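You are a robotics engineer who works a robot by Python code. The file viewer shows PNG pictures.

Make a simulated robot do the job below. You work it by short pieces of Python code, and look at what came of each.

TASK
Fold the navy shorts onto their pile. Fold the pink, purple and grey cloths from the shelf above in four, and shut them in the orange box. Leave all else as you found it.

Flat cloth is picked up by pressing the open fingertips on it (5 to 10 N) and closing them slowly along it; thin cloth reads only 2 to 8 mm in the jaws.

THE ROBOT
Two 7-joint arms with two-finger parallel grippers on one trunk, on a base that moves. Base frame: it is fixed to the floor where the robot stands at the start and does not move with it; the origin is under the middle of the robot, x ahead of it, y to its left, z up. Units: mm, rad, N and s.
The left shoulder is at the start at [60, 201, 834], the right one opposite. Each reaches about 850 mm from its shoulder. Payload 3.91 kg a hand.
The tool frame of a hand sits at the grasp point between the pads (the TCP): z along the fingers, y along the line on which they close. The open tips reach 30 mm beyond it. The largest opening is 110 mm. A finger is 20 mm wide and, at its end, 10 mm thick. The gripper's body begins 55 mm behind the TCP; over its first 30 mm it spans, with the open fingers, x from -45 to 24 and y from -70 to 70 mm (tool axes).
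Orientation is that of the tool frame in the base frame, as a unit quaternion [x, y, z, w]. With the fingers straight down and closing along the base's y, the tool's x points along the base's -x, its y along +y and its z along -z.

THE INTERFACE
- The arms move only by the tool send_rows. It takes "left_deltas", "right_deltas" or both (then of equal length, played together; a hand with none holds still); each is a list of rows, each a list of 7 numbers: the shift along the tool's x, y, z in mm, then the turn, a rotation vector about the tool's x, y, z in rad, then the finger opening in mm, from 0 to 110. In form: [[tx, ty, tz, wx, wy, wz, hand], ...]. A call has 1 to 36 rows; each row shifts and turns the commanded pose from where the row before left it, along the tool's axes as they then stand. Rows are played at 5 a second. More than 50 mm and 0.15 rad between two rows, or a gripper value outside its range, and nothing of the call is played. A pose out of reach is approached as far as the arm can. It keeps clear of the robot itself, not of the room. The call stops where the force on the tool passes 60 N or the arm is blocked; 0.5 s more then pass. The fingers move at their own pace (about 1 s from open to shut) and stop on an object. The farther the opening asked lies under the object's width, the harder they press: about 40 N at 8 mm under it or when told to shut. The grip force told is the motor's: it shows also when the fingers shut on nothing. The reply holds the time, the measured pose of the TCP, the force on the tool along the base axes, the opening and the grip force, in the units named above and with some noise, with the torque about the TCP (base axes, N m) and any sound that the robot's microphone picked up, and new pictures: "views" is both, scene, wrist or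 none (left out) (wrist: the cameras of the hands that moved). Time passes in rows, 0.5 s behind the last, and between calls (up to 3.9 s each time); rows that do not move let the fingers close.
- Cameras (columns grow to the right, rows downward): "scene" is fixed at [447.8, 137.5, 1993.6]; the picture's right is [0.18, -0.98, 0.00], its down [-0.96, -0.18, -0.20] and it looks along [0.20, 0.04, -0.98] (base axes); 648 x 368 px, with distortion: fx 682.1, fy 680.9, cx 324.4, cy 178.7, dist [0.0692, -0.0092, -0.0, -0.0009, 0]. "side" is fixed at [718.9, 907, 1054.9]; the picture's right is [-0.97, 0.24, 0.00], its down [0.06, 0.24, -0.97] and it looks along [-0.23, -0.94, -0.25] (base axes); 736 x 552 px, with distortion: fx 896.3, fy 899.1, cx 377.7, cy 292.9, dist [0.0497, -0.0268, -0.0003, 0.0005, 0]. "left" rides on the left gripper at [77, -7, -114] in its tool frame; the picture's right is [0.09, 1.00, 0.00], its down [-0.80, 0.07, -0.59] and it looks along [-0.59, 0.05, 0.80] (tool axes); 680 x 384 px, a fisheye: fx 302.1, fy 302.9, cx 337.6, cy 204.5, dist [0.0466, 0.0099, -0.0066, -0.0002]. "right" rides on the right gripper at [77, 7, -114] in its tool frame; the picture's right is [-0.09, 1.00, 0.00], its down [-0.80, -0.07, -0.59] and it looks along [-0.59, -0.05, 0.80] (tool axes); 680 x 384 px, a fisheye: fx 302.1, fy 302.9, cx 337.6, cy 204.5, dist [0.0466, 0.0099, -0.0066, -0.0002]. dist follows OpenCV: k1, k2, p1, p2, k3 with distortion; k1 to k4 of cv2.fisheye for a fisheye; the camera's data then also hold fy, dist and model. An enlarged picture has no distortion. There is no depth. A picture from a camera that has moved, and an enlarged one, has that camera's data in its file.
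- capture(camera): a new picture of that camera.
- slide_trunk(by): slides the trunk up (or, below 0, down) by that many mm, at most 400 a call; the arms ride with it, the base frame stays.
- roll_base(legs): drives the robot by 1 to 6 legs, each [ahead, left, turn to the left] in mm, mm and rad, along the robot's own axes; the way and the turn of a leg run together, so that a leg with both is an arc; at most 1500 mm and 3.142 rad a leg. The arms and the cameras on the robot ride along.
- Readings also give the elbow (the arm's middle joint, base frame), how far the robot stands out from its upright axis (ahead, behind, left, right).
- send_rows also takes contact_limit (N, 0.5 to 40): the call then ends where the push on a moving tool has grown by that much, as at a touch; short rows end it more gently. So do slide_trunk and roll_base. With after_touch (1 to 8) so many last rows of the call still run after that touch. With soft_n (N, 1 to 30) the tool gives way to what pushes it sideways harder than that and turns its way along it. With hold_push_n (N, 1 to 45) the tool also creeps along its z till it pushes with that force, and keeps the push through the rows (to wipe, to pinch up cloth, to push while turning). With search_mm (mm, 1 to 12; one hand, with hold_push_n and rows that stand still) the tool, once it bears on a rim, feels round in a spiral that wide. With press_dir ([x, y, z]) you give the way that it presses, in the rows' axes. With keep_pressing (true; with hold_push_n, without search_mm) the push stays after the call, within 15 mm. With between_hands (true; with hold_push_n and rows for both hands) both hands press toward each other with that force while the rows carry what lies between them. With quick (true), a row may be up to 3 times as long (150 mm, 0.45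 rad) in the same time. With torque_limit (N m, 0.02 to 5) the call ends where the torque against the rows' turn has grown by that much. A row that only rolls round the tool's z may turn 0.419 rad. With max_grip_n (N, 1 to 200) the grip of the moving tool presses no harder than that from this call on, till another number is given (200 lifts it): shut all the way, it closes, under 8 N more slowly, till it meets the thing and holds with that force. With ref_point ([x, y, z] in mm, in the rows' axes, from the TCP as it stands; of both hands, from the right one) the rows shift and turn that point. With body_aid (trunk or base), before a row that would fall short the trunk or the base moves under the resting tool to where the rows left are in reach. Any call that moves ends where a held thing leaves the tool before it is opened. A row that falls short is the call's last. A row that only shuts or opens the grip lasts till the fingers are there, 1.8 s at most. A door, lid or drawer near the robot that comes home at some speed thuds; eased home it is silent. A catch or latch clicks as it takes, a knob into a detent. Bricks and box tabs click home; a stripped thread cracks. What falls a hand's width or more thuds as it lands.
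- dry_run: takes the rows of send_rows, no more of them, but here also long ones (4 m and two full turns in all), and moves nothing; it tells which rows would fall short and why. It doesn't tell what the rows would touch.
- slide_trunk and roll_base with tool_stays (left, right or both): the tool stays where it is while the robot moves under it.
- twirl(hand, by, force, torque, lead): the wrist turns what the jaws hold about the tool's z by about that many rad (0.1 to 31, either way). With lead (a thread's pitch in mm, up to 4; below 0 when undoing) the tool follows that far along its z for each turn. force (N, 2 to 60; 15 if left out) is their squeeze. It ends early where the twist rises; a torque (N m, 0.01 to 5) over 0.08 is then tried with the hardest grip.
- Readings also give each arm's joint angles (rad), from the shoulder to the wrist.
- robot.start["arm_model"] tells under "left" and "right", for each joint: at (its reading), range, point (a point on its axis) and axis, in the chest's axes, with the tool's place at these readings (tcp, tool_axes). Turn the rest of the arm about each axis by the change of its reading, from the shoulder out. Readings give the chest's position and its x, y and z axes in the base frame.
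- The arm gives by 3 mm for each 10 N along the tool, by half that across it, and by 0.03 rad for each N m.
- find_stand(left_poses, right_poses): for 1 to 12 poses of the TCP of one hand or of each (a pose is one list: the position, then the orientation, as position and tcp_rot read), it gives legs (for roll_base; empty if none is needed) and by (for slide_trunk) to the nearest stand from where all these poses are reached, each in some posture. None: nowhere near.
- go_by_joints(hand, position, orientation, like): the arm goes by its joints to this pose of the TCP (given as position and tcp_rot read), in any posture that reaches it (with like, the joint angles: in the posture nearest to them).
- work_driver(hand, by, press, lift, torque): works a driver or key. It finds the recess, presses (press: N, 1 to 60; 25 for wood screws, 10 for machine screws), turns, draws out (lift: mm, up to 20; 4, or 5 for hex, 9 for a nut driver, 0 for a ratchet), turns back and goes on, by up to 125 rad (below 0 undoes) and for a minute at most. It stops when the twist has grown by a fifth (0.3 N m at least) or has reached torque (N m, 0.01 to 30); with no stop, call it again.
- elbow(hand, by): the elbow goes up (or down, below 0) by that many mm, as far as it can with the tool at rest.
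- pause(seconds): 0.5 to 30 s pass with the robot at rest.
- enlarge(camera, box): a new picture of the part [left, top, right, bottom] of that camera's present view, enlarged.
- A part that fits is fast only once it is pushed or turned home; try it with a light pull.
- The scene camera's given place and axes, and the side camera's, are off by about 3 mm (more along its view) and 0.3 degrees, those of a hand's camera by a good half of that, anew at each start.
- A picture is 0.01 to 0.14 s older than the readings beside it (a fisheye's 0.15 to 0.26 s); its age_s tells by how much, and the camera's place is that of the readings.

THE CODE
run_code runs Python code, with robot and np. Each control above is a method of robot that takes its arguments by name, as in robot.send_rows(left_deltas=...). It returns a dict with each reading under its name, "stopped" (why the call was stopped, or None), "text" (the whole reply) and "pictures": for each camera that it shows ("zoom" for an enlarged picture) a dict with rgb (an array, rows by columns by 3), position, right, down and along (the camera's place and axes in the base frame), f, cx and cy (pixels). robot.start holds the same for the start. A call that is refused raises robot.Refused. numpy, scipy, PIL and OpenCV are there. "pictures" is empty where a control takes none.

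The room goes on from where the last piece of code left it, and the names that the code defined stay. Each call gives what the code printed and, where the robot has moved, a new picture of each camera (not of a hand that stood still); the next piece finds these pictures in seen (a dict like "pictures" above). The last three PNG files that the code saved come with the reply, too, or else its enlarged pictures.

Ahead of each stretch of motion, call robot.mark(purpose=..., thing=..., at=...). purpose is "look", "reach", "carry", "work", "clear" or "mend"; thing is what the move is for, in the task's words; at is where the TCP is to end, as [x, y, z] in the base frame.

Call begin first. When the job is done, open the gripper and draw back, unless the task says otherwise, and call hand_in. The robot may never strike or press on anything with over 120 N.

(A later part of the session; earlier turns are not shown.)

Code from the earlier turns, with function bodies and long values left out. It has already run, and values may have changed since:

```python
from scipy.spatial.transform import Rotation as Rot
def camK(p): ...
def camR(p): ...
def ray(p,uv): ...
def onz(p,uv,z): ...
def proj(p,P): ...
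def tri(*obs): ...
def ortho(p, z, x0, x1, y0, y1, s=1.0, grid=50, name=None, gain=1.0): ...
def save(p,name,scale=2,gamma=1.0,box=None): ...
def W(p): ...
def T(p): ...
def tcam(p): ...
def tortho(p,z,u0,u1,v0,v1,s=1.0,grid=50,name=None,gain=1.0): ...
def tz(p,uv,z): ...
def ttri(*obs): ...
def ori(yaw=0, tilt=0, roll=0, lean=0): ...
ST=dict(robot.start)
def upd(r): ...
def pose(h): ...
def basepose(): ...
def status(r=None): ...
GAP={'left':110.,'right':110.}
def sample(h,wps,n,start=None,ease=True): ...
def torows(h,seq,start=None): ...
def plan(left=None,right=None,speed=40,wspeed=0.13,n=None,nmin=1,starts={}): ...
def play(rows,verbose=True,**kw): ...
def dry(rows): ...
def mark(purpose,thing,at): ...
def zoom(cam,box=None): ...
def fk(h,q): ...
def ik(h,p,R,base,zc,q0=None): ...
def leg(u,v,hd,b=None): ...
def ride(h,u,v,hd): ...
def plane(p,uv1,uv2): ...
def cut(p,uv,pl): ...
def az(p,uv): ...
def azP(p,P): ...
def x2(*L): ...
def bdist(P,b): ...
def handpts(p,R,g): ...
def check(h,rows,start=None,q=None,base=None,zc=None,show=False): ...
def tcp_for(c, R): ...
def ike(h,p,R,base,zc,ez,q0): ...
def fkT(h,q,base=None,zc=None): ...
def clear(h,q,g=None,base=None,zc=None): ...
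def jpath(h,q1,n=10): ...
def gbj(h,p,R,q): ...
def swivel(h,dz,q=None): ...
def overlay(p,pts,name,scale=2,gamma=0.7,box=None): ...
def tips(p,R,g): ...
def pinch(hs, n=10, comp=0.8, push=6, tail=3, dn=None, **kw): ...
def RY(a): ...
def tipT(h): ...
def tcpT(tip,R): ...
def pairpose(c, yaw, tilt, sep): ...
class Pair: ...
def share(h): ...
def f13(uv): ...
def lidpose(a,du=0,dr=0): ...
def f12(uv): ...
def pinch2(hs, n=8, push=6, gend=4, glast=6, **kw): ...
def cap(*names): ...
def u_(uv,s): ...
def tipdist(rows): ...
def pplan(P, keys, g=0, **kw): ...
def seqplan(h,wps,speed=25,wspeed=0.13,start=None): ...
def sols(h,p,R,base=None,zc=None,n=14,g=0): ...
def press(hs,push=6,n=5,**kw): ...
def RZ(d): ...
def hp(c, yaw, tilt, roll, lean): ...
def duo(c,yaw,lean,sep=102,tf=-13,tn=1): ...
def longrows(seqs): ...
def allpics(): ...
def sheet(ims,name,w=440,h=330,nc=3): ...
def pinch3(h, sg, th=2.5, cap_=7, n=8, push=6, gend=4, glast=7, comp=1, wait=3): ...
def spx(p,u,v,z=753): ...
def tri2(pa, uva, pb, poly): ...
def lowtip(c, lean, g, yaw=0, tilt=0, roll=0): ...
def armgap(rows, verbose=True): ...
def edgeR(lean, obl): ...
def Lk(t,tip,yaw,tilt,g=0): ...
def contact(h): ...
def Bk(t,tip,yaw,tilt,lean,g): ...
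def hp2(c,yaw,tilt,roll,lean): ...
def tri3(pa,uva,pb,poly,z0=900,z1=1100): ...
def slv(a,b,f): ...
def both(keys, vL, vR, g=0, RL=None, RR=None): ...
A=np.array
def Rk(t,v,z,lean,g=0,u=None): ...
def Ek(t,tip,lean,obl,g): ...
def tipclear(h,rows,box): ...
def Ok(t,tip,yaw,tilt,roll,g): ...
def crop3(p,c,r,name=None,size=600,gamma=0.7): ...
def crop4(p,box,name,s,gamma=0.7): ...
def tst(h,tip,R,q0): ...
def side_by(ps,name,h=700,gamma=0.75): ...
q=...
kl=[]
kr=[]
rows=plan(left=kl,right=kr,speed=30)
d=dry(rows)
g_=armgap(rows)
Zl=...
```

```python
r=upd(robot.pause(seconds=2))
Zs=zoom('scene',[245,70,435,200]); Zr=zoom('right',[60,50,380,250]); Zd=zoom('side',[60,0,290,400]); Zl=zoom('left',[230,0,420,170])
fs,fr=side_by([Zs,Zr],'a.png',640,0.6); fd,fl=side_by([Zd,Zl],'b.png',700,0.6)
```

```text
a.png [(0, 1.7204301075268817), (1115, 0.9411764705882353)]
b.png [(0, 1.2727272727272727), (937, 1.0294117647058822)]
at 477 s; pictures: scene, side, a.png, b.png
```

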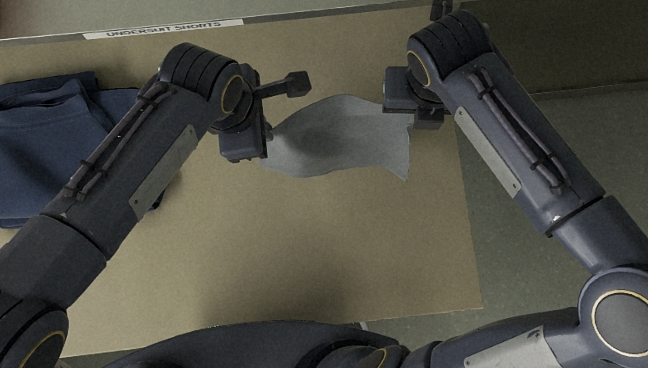

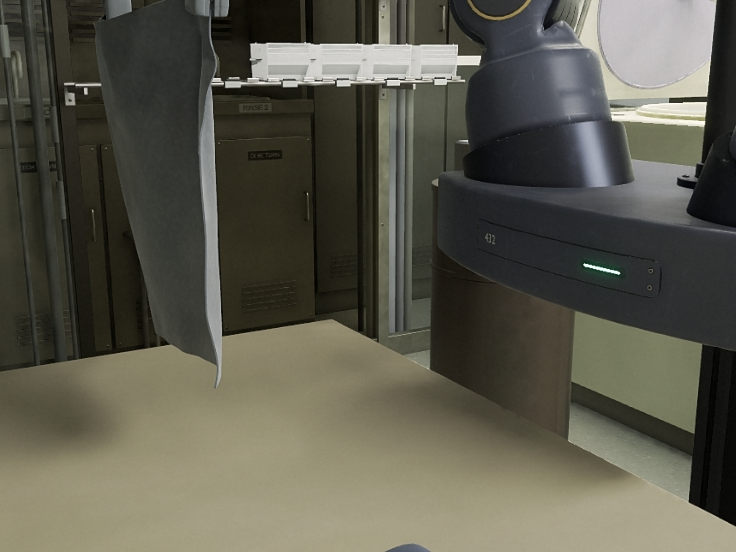

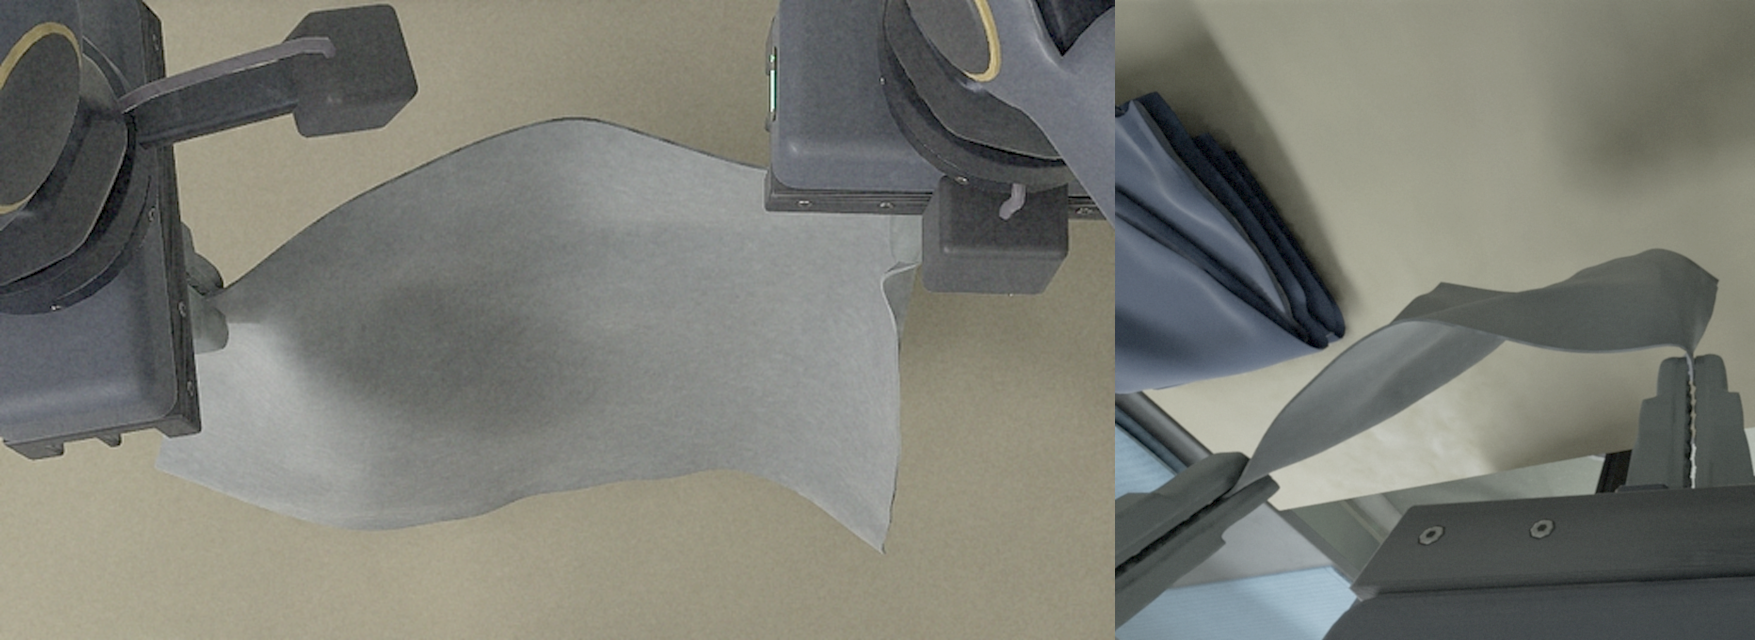

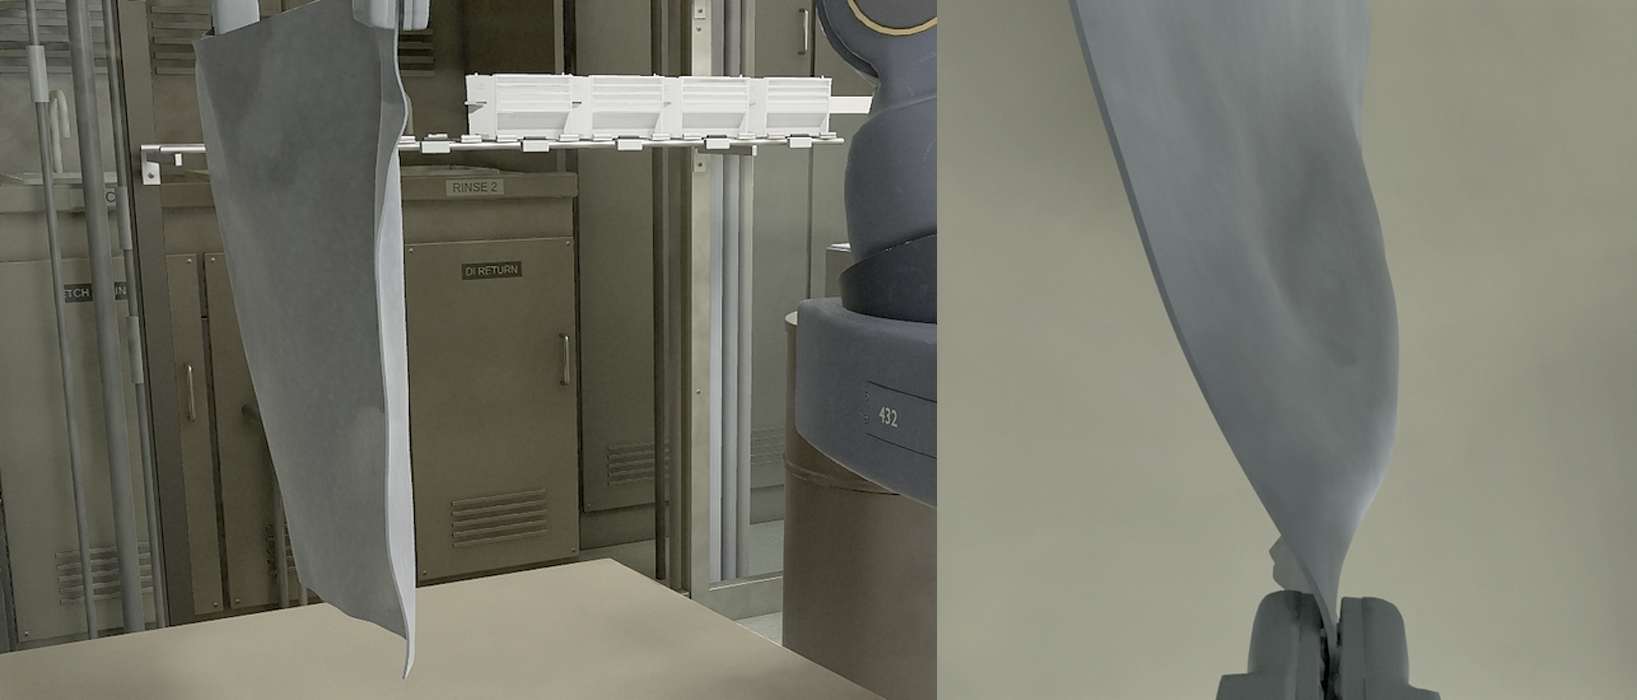

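```python
print('BL',ttri((Zs,fs((156,468))),(Zr,fr((1440,283))),(Zd,fd((405,679)))))
print('BR',ttri((Zs,fs((884,553))),(Zr,fr((1717,279)))))
top_r=[fr(p) for p in[(1252,462),(1285,400),(1335,355),(1400,322),(1450,323),(1520,343),(1600,352),(1670,346),(1692,355)]]
pts=[tri3(Zs,fs(p),Zr,top_r) for p in[(228,290),(300,232),(380,185),(470,145),(570,118),(660,142),(765,170)]]
print(A(pts)); tl_,tr_=tipT('left'),tipT('right'); print(tl_,tr_)
allp=A([tl_+[0,-10,2]]+pts+[tr_+[6,0,-2]]); print('length',np.linalg.norm(np.diff(allp,axis=0),axis=1).sum(),np.linalg.norm(allp[0]-allp[-1]))
bot_r=[fr(p) for p in[(1440,283),(1510,293),(1570,283),(1620,260),(1660,250),(1717,279)]]
print(A([tri3(Zs,fs(p),Zr,bot_r) for p in[(280,512),(380,531),(540,495),(720,470),(800,493)]]))
```

```text
BL (array([285.5, 366.4, 830.9]), [2.3, 2.9, 1.2])
BR (array([229.1, 114. , 824.5]), [0.4, 0.4])
[[ 280.3  325.7 1067.3]
 [ 292.4  303.  1073.8]
 [ 298.5  279.2 1092.4]
 [ 308.5  252.9 1089.5]
 [ 314.2  223.9 1087.2]
 [ 305.4  199.1 1083.8]
 [ 293.   170.4 1085.4]]
[ 269.04280994  337.32749211 1085.46983857] [ 271.31394418  126.60090089 1084.50053977]
length 242.88633997929625 200.9583788069366
[[266.4 325.4 825.8]
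 [257.4 292.  823.9]
 [260.4 234.3 839.8]
 [265.2 168.8 826.3]
 [253.2 142.1 829.4]]
at 477 s; pictures: none, as the robot has not moved
```

```python
def gk(keys,vL=346,vR=121,g=0):
    kl=[];kr=[]
    for k in keys:
        t,u,z,aL,aR=k[:5]; dv=k[5] if len(k)>5 else 0; du=k[6] if len(k)>6 else 0
        Ra,Rb=RY(aL)*ori(-90,12,180),RY(aR)*ori(174,0,0)
        kl.append((t,tcpT((u+du/2,vL+dv,z),Ra),Ra,g)); kr.append((t,tcpT((u-du/2,vR+dv,z),Rb),Rb,g))
    return kl,kr
kl,kr=gk([(0.2,318,1058,9,22),(0.33,334,1026,12,29),(0.43,318,1000,12,28),(0.76,215,890,1,20),(1,133,838,-8,14)])
rows=plan(left=kl,right=kr,speed=24); check('right',rows); check('left',rows); d=dry(rows); g_=armgap(rows,False); print(g_,tipdist(rows))
def chestgap(h,rows):
    p,R=pose(h); out=[]
    for r_ in rows[h]:
        p=p+R.apply(r_[:3]); R=R*Rot.from_rotvec(r_[3:6]); out.append(round(float(bdist(handpts(p,R,r_[6]),([-300,130,855],[42,690,942])).min())))
    return min(out)
print(chestgap('left',rows),chestgap('right',rows))
```

```text
right ik err 0.0 joint margin 0.14 {'shelf': (23, 6)} elbow [ -23.  -67. 1294.] q [ 1.18  0.67  0.77  2.51 -2.06  0.66 -1.68]
left ik err 0.0 joint margin 0.62 {'shelf': (23, 6)} elbow [ 110.  499. 1355.] q [-0.73  0.98 -0.14  2.03  0.26  0.34  2.  ]
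22 rows: every row is in reach
81.7627114364233 [213. 217. 221. 224. 225. 225. 225. 225. 225. 225. 225. 225. 225. 225.
 225. 225. 225. 225. 225. 225. 225. 225.]
45 21
at 477 s; pictures: scene, side
```

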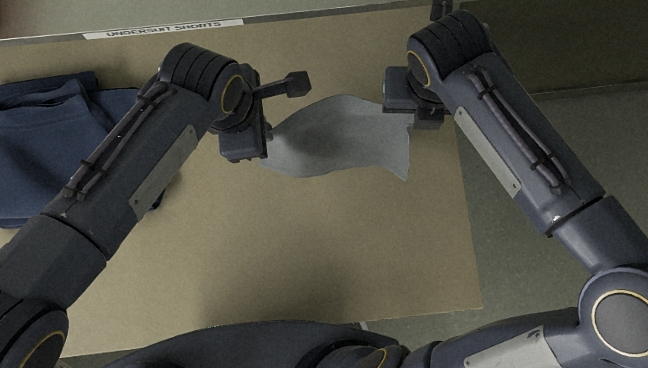

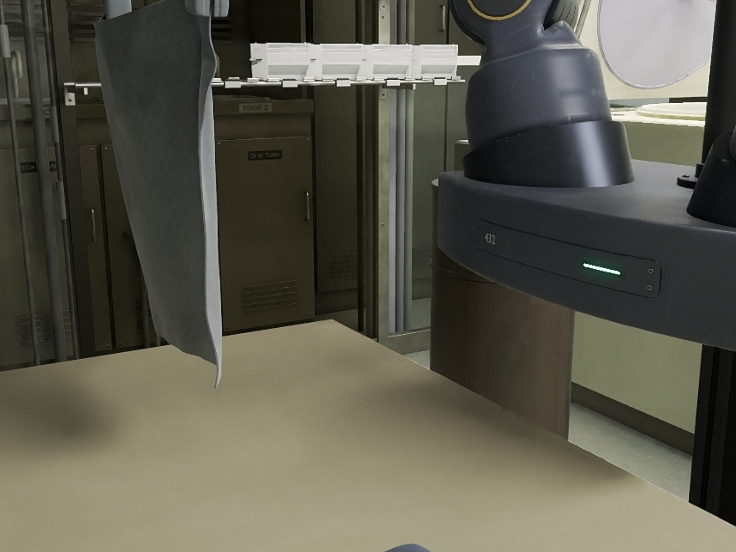

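```python
kl,kr=gk([(0.6,316,1058,9,22),(1,334,1026,12,30)])
rows=plan(left=kl,right=kr,speed=18); check('right',rows); check('left',rows); d=dry(rows)
if 'every row' in d['text']:
    mark('carry','grey cloth',kr[-1][1]); r=play(rows)
    Zs=zoom('scene',[225,30,445,190]); Zr=zoom('right',[60,30,420,250]); Zd=zoom('side',[0,30,300,480])
    fs,fr=side_by([Zs,Zr],'a.png',620,0.6); (fd,)=side_by([Zd],'b.png',700,0.6)
```

```text
right ik err 0.0 joint margin 0.42 {'shelf': (26, 6)} elbow [ -33.   -6. 1367.] q [ 1.03  0.4   1.1   2.01 -1.18  0.67 -2.33]
left ik err 0.0 joint margin 0.91 {'shelf': (24, 6)} elbow [  53.  534. 1405.] q [-0.84  0.75 -0.41  1.56  0.07  0.77  2.02]
7 rows: every row is in reach
stopped: None | ["left joints allow a turn about the tool's z of: [5.76, -1.571]", "right joints allow a turn about the tool's z of: [6.283, -0.698]"]
left p [ 328.   352.7 1054. ] z [ 0.2  -0.21 -0.96] y [-0.98  0.   -0.2 ] F [-0.3  0.4  0.4] gap 2.0 grip 40.0 elbow [  52.  536. 1406.] q [-0.84  0.74 -0.41  1.57  0.07  0.77  2.01]
right p [ 319.2  121.1 1052.5] z [ 0.5  -0.01 -0.86] y [-0.1  -0.99 -0.05] F [-0.6  0.3 -0.9] gap 1.7 grip 39.9 elbow [-3.600e+01 -1.000e+00  1.371e+03] q [ 1.    0.38  1.07  2.02 -1.17  0.66 -2.32]
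base [-1.58671e+02  4.09307e+02 -5.00000e-03] trunk [-556.0, 34.0] out [530.0, 290.0, 300.0, 490.0] t 479.2
a.png [(0, 1.6666666666666667), (1080, 0.9117647058823529)]
b.png [(0, 1.2727272727272727)]
at 479 s; pictures: scene, right, left, side, a.png, b.png
```

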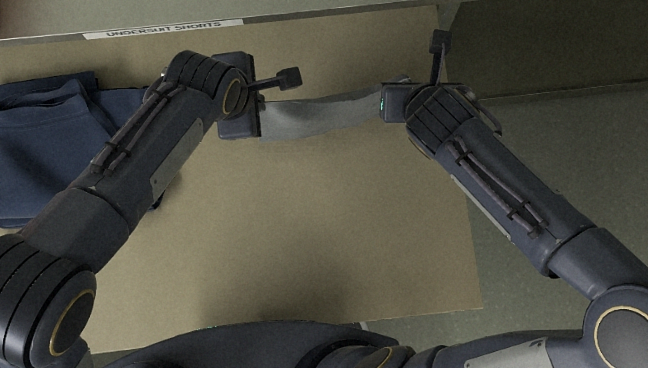

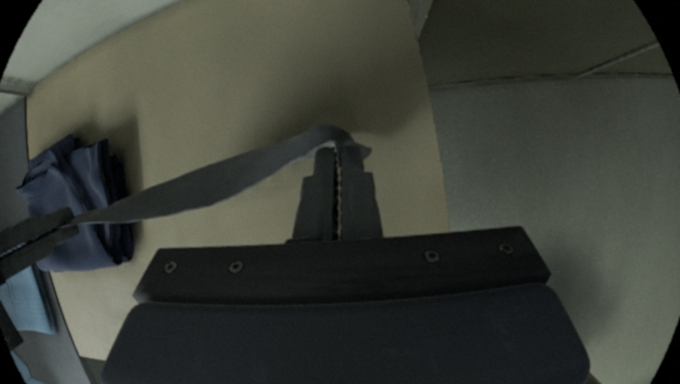

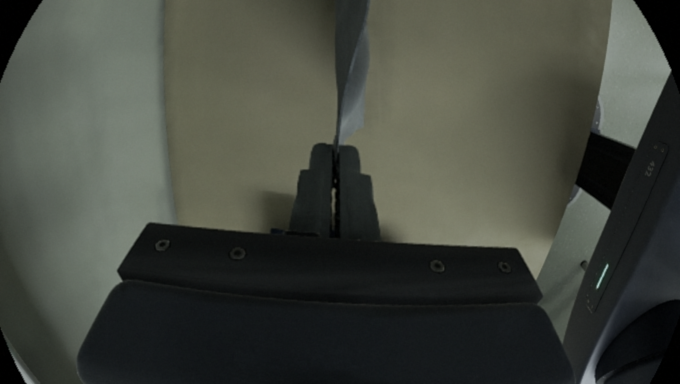

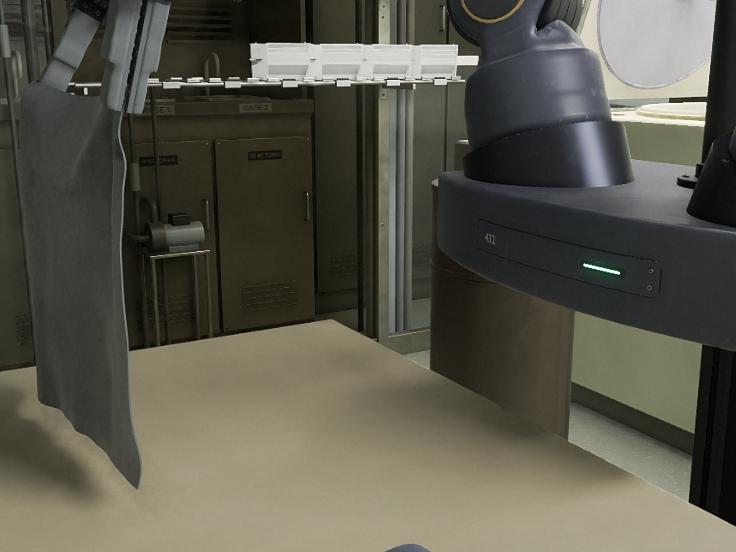

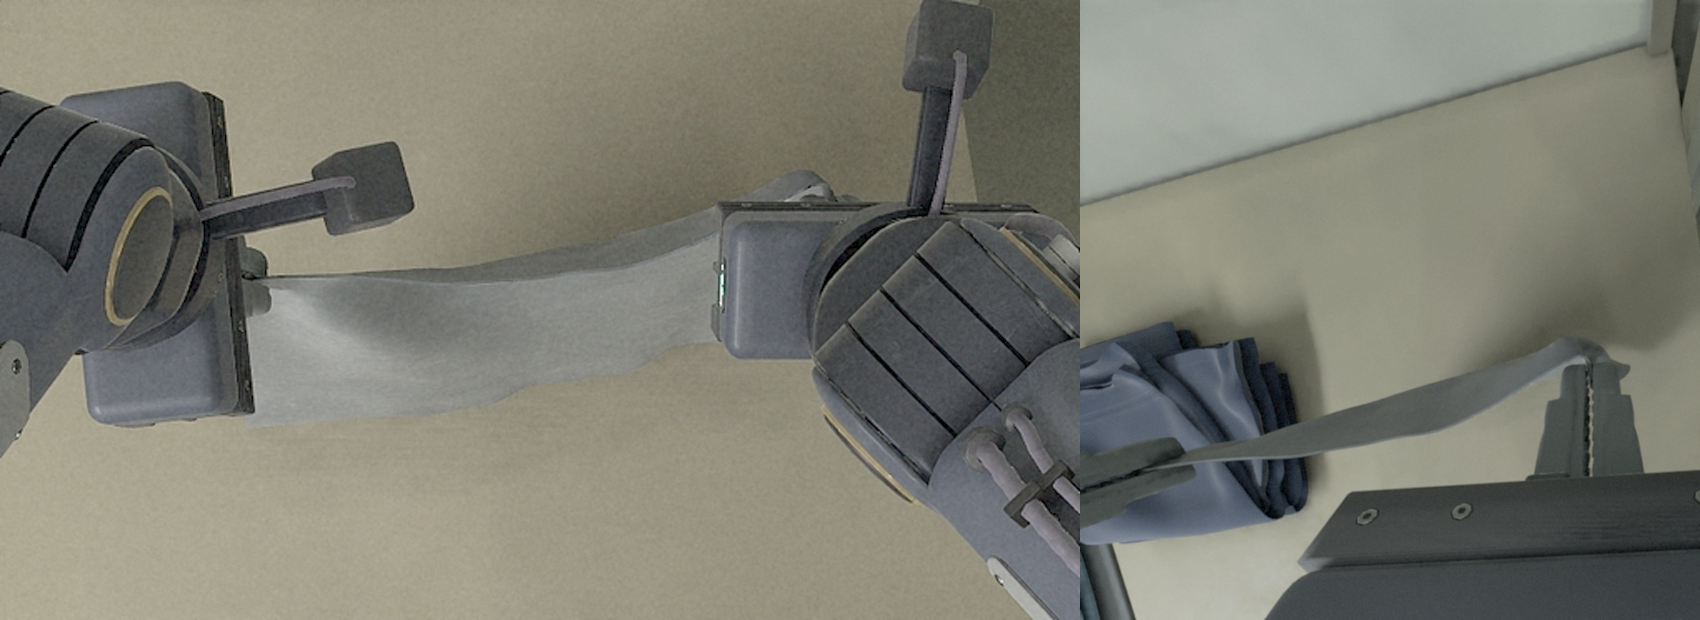

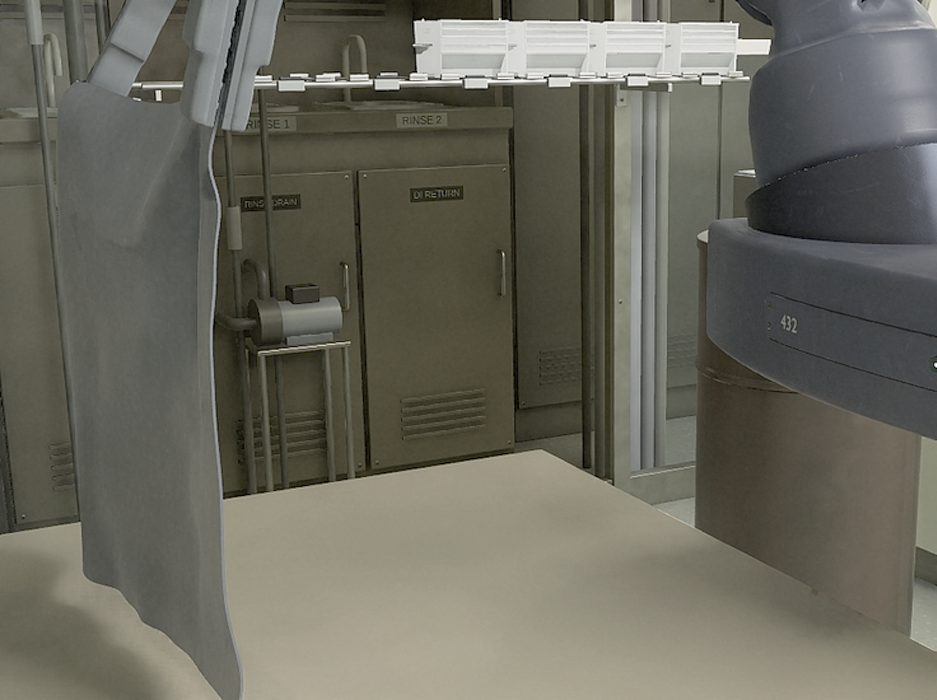

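```python
kl,kr=gk([(0.15,312,1002,12,29),(0.65,212,890,1,20),(1,133,838,-8,12)])
rows=plan(left=kl,right=kr,speed=24); check('right',rows); check('left',rows); d=dry(rows); print(chestgap('left',rows),chestgap('right',rows))
if 'every row' in d['text']:
    mark('work','grey cloth',kr[-1][1]); r=play(rows)
    Zs=zoom('scene',[220,90,460,290]); Zd=zoom('side',[60,230,460,500])
    fs,fd=side_by([Zs,Zd],'a.png',600,0.6)
```

```text
right ik err 0.0 joint margin 0.16 {'shelf': (29, 0)} elbow [ -15.  -59. 1302.] q [ 1.13  0.65  0.74  2.49 -1.98  0.64 -1.73]
left ik err 0.0 joint margin 0.62 {'shelf': (28, 0)} elbow [ 110.  499. 1355.] q [-0.73  0.98 -0.14  2.03  0.26  0.34  2.  ]
15 rows: every row is in reach
45 25
stopped: None | ["left joints allow a turn about the tool's z of: [6.283, -1.745]", "right joints allow a turn about the tool's z of: [5.411, -2.269]"]
left p [138.1 351.5 866.9] z [-0.13 -0.21 -0.97] y [-0.99 -0.    0.13] F [-0.2  0.3  0.2] gap 2.0 grip 39.8 elbow [ 106.  497. 1356.] q [-0.74  0.97 -0.15  2.04  0.29  0.34  1.98]
right p [126.1 119.  867. ] z [ 0.2  -0.   -0.98] y [-0.1  -0.99 -0.02] F [-0.7  0.4 -0.6] gap 1.7 grip 39.8 elbow [ -14.  -54. 1308.] q [ 1.11  0.63  0.71  2.49 -1.97  0.62 -1.73]
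base [-1.58671e+02  4.09307e+02 -5.00000e-03] trunk [-556.0, 34.0] out [380.0, 290.0, 300.0, 540.0] t 484.5
a.png [(0, 1.6129032258064515), (1045, 1.0909090909090908)]
at 485 s; pictures: scene, right, left, side, a.png
```

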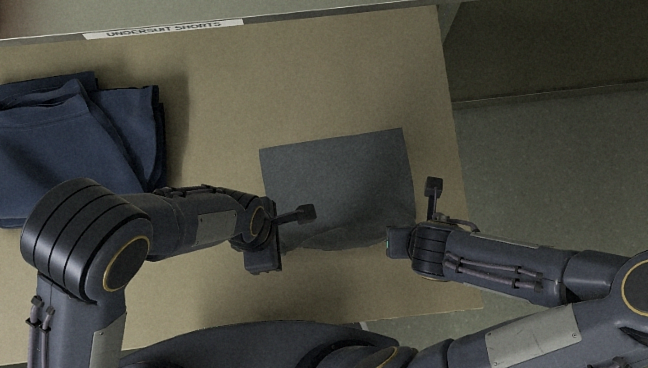

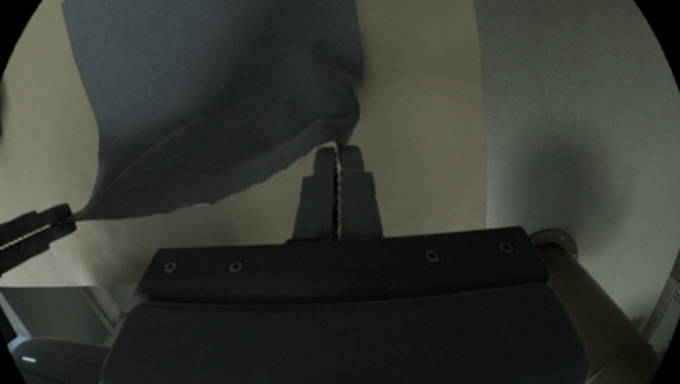

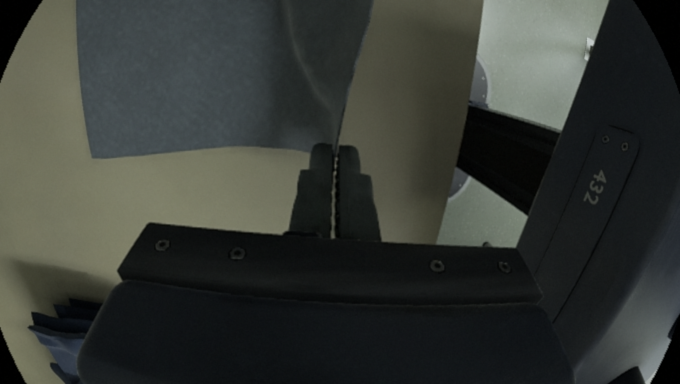

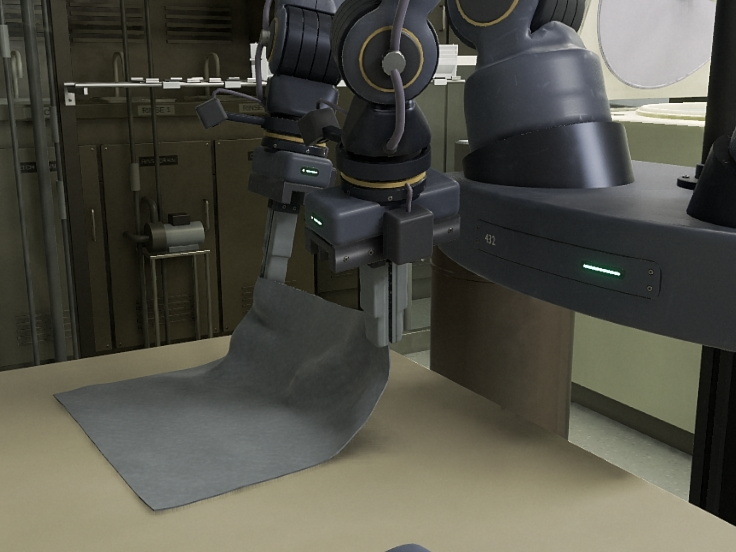

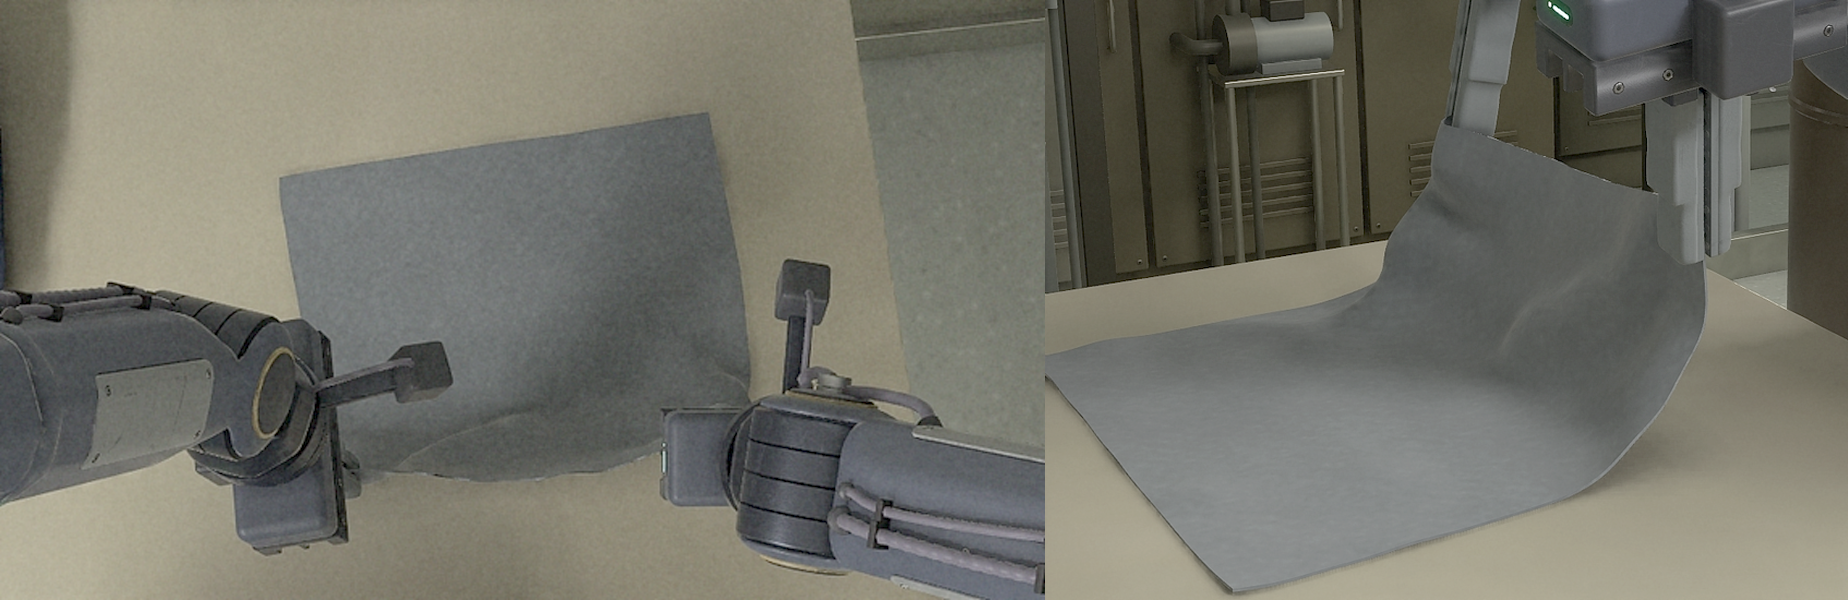

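```python
print(tz(Zs,[fs(p) for p in[(279,178),(709,112),(298,315),(748,370)]],751).tolist())
print(ttri((Zs,fs((279,178))),(Zd,fd((1232,591)))))
print(tipT('left'),tipT('right'))
```

```text
[[336.1, 370.7, 751.0], [349.0, 97.5, 751.0], [248.0, 366.9, 751.0], [183.5, 95.6, 751.0]]
(array([336.7, 370.4, 751.4]), [0.7, 0.7])
[134.16068299 345.229238   837.82276241] [132.2550993  118.92858416 837.63391842]
at 485 s; pictures: none, as the robot has not moved
```

```python
kl,kr=gk([(0.28,184,855,-10,0,1.5,-4),(0.58,239,817,-15,-14,3.5,-9),(0.83,281,784,-20,-24,5,-13),(1,316,767,-22,-28,5.5,-14)],vL=349,vR=119)
rows=plan(left=kl,right=kr,speed=20); check('right',rows); check('left',rows); d=dry(rows); print(armgap(rows,False),tipdist(rows))
if 'every row' in d['text']:
    mark('work','grey cloth',kr[-1][1]); r=play(rows)
    Zs=zoom('scene',[230,90,450,260]); Zd=zoom('side',[20,300,380,530])
    fs,fd=side_by([Zs,Zd],'a.png',600,0.6)
    Zl=zoom('left',[220,20,460,230]); Zr=zoom('right',[200,20,460,230]); fl,fr=side_by([Zl,Zr],'b.png',640,0.6)
```

```text
right ik err 0.0 joint margin 0.19 {'shelf': (83, 13), 'table': (80, 15)} elbow [ 181.   21. 1126.] q [ 0.54  1.34  0.66  1.08 -1.03  1.52 -2.7 ]
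left ik err 0.0 joint margin 0.63 {'shelf': (58, 15), 'table': (70, 15)} elbow [ 209.  509. 1208.] q [-0.39  1.41 -0.19  1.12  0.22  1.03  1.85]
16 rows: every row is in reach
96.74731373960074 [227. 228. 229. 230. 230. 230. 230. 230. 230. 230. 230. 230. 230. 230.
 230. 230.]
stopped: None | ["left joints allow a turn about the tool's z of: [5.411, -1.396]", "right joints allow a turn about the tool's z of: [6.283, -0.349]"]
left p [319.4 360.6 793.7] z [-0.37 -0.2  -0.91] y [-0.93  0.    0.37] F [-0.3  0.4  0.5] gap 2.0 grip 39.8 elbow [ 207.  507. 1211.] q [-0.4   1.4  -0.2   1.13  0.24  1.02  1.84]
right p [337.1 125.2 793.7] z [-0.47  0.   -0.89] y [-0.09 -0.99  0.05] F [-0.1  0.7  0.6] gap 1.7 grip 39.8 elbow [ 182.   25. 1137.] q [ 0.51  1.32  0.61  1.1  -0.98  1.48 -2.7 ]
base [-1.58671e+02  4.09307e+02 -5.00000e-03] trunk [-556.0, 34.0] out [660.0, 290.0, 290.0, 460.0] t 488.2
a.png [(0, 1.6129032258064515), (1045, 1.0909090909090908)]
b.png [(0, 0.9411764705882353), (640, 0.9411764705882353)]
at 488 s; pictures: scene, right, left, side, a.png, b.png
```

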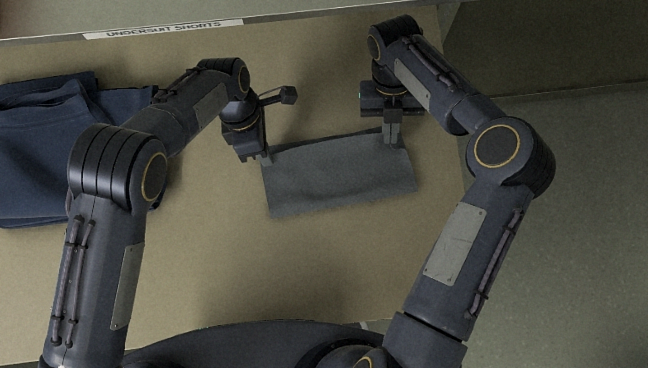

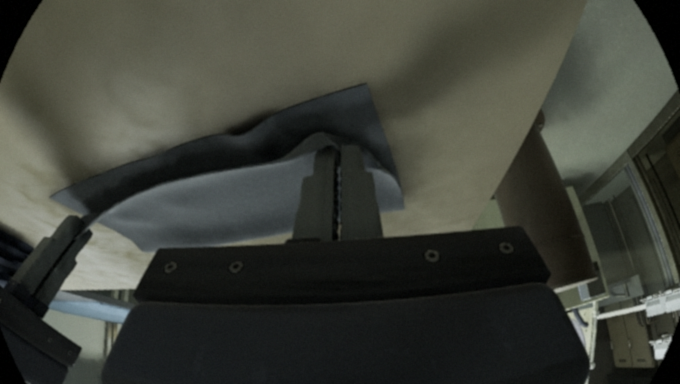

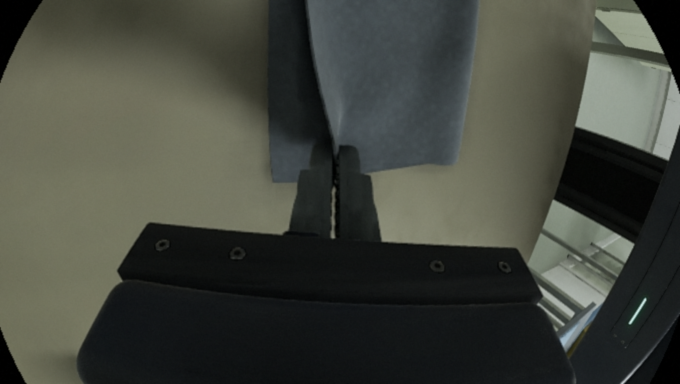

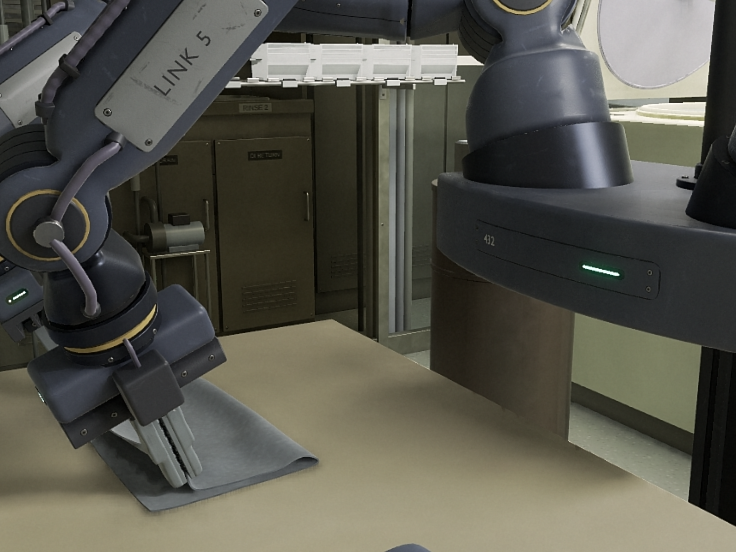

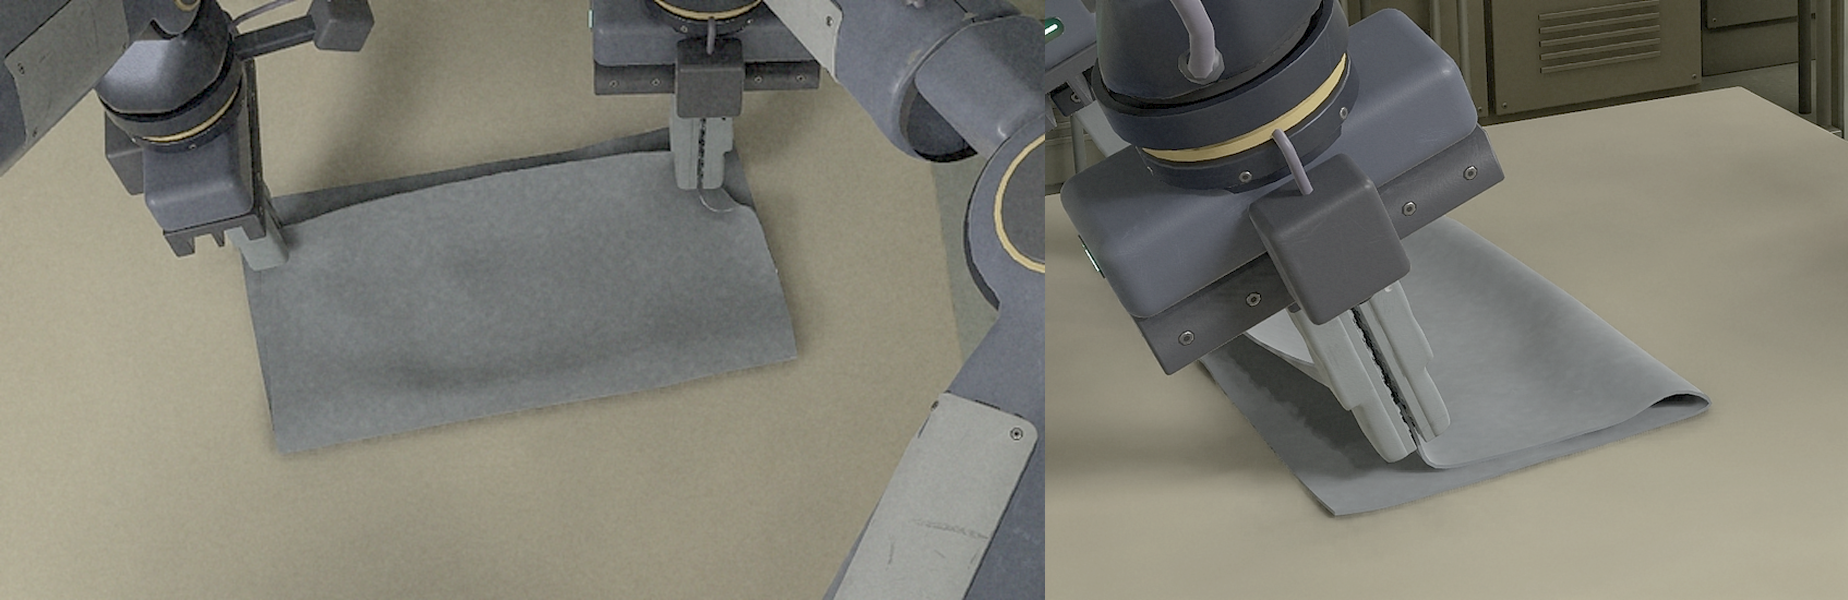

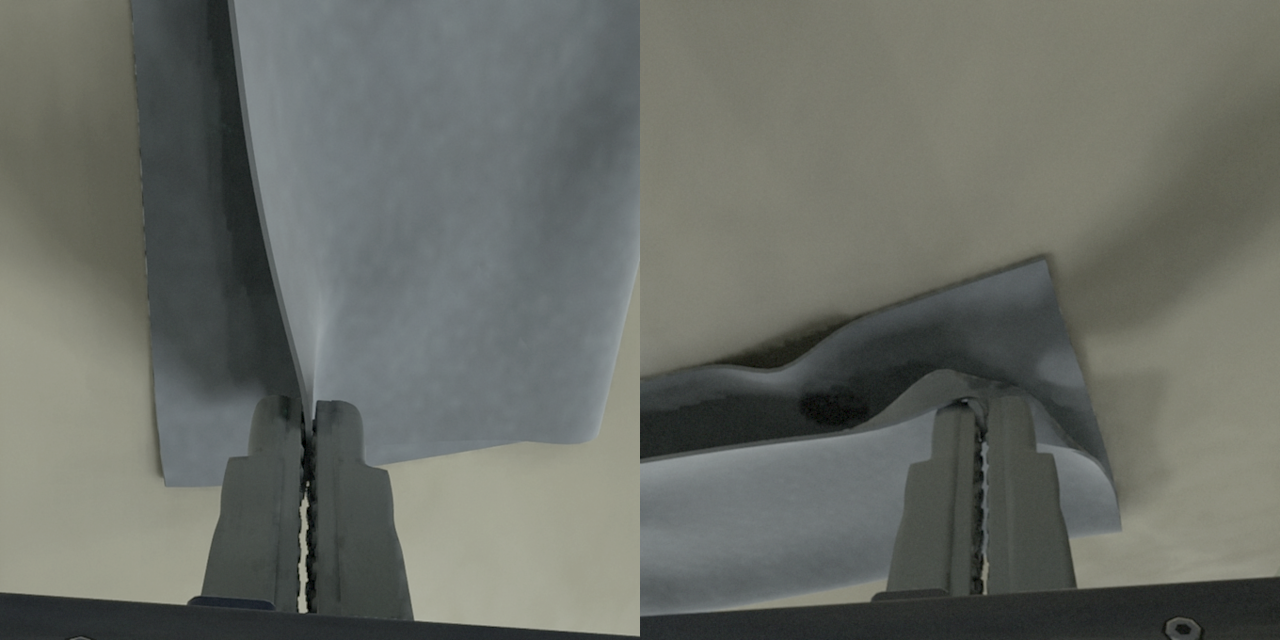

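```python
print('crease',tz(Zs,[fs(p) for p in[(280,454),(797,357)]],757).tolist())
tl_,tr_=tipT('left'),tipT('right'); Rl=pose('left')[1]; Rr=pose('right')[1]
r0={h:[[0,0,0,0,0,0,16]] for h in('left','right')}
g0=dict(GAP); GAP['left']=GAP['right']=16
Rpin=ori(-87.5,50,180)
kl=[(0.10,tcpT(tl_+[24,5,1],Rl),Rl,16),(0.2,tcpT(tl_+[40,8,22],Rl),Rl,18),Lk(0.5,(315,320,822),-89,30,50),(1,tcp_for((275,252,792),Rpin),Rpin,84)]
R2=RY(-10)*ori(140,0,0)
kr=[(0.10,tcpT(tr_+[6,-25,0],Rr),Rr,16),(0.2,tcpT(tr_+[8,-42,22],Rr),Rr,18),(0.38,tcpT((310,45,820),R2),R2,26),(0.62,*hp((262,-15,828),0,0,0,0)[:1],Rot.from_euler('x',22,degrees=True)*ori(75,0,0),36),(0.85,tcpT((222,-52,805),Rot.from_euler('x',55,degrees=True)*ori(22,0,0)),Rot.from_euler('x',55,degrees=True)*ori(22,0,0),46),(1,*lowtip((208,-67,756),71,50),50)]
rows=plan(left=kl,right=kr,speed=35,wspeed=0.145); check('right',rows); check('left',rows); d=dry(rows); print(armgap(rows,False)); print(tipclear('right',rows,([0,-1.5,720],[700,900,750]))); GAP.update(g0)
```

```text
crease [[201.8, 359.4, 757.0], [223.1, 85.9, 757.0]]
right ik err 0.9 joint margin 0.05 {'shelf': (53, 10), 'table': (5, 35)} elbow [  31.  -94. 1035.] q [ 1.16  1.48  0.49  0.49  0.    1.96 -0.92]
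left ik err 0.0 joint margin 0.61 {'shelf': (32, 9), 'table': (70, 1)} elbow [ 233.  658. 1156.] q [0.09 1.4  0.51 1.65 0.32 0.08 1.29]
36 rows: every row is in reach
99.64523242562484
[12, 12, 12, 12, 14, 20, 29, 35, 41, 47, 54, 59, 63, 66, 68, 70, 71, 72, 73, 74, 74, 76, 75, 75, 74, 74, 73, 73, 73, 73, 72, 70, 69, 68, 66, 66]
at 488 s; pictures: scene, side
```

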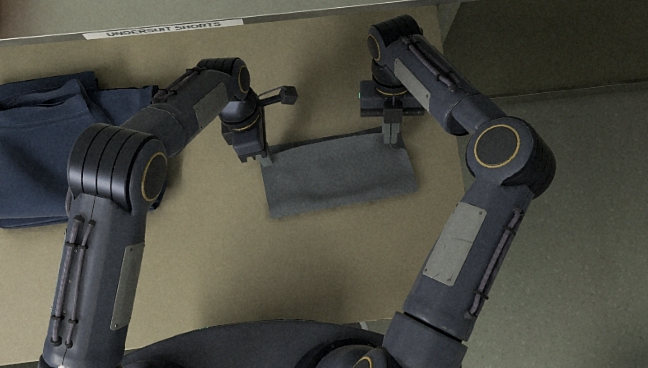

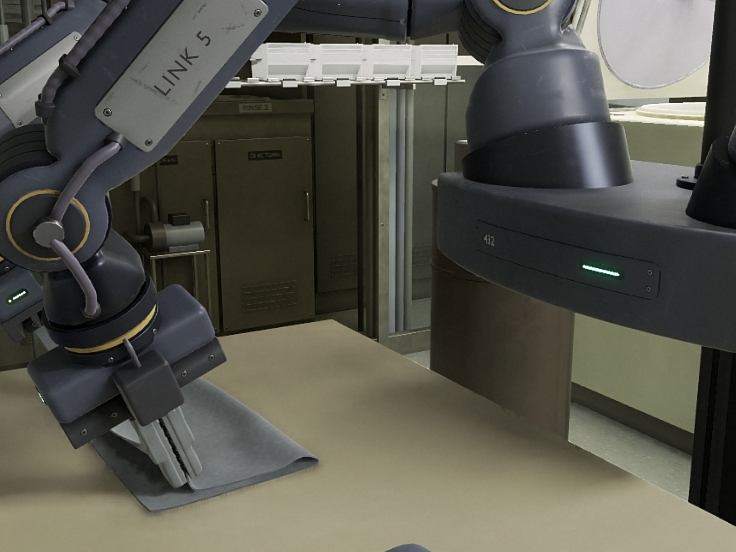

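```python
GAP['left']=GAP['right']=16
kr[0]=(0.10,tcpT(tr_+[-2,-25,0],Rr),Rr,16); kr[1]=(0.2,tcpT(tr_+[-3,-42,22],Rr),Rr,18)
rows=plan(left=kl,right=kr,speed=35,wspeed=0.145); d=dry(rows); GAP.update(g0)
if 'every row' in d['text']:
    mark('clear','grey cloth',kr[-1][1]); play(r0,verbose=False); r=play(rows)
    Zs=zoom('scene',[230,90,450,260]); Zd=zoom('side',[20,300,380,530])
    fs,fd=side_by([Zs,Zd],'a.png',600,0.6)
    Zl=zoom('left',[140,0,540,230]); Zr=zoom('right',[280,40,480,230]); fl,fr=side_by([Zl,Zr],'b.png',640,0.6)
```

```text
36 rows: every row is in reach
stopped: None | ["left joints allow a turn about the tool's z of: [5.76, -2.618]", "right joints allow a turn about the tool's z of: [4.014, -2.269]"]
left p [274.9 268.  819.7] z [ 0.03 -0.76 -0.65] y [-1.   -0.05  0.01] F [-0.2  0.4  0.5] gap 84.3 grip 0.1 elbow [ 233.  659. 1158.] q [0.1  1.39 0.5  1.66 0.33 0.08 1.29]
right p [209.  -87.4 789.9] z [-0.    0.95 -0.32] y [0.   0.32 0.95] F [0.2 0.2 0.3] gap 50.3 grip 0.0 elbow [  31.  -94. 1036.] q [ 1.16  1.48  0.48  0.49  0.01  1.96 -0.91]
base [-1.58671e+02  4.09307e+02 -5.00000e-03] trunk [-556.0, 34.0] out [490.0, 290.0, 320.0, 740.0] t 496.7
a.png [(0, 1.6129032258064515), (1045, 1.0909090909090908)]
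b.png [(0, 0.9411764705882353), (640, 0.9411764705882353)]
at 497 s; pictures: scene, right, left, side, a.png, b.png
```

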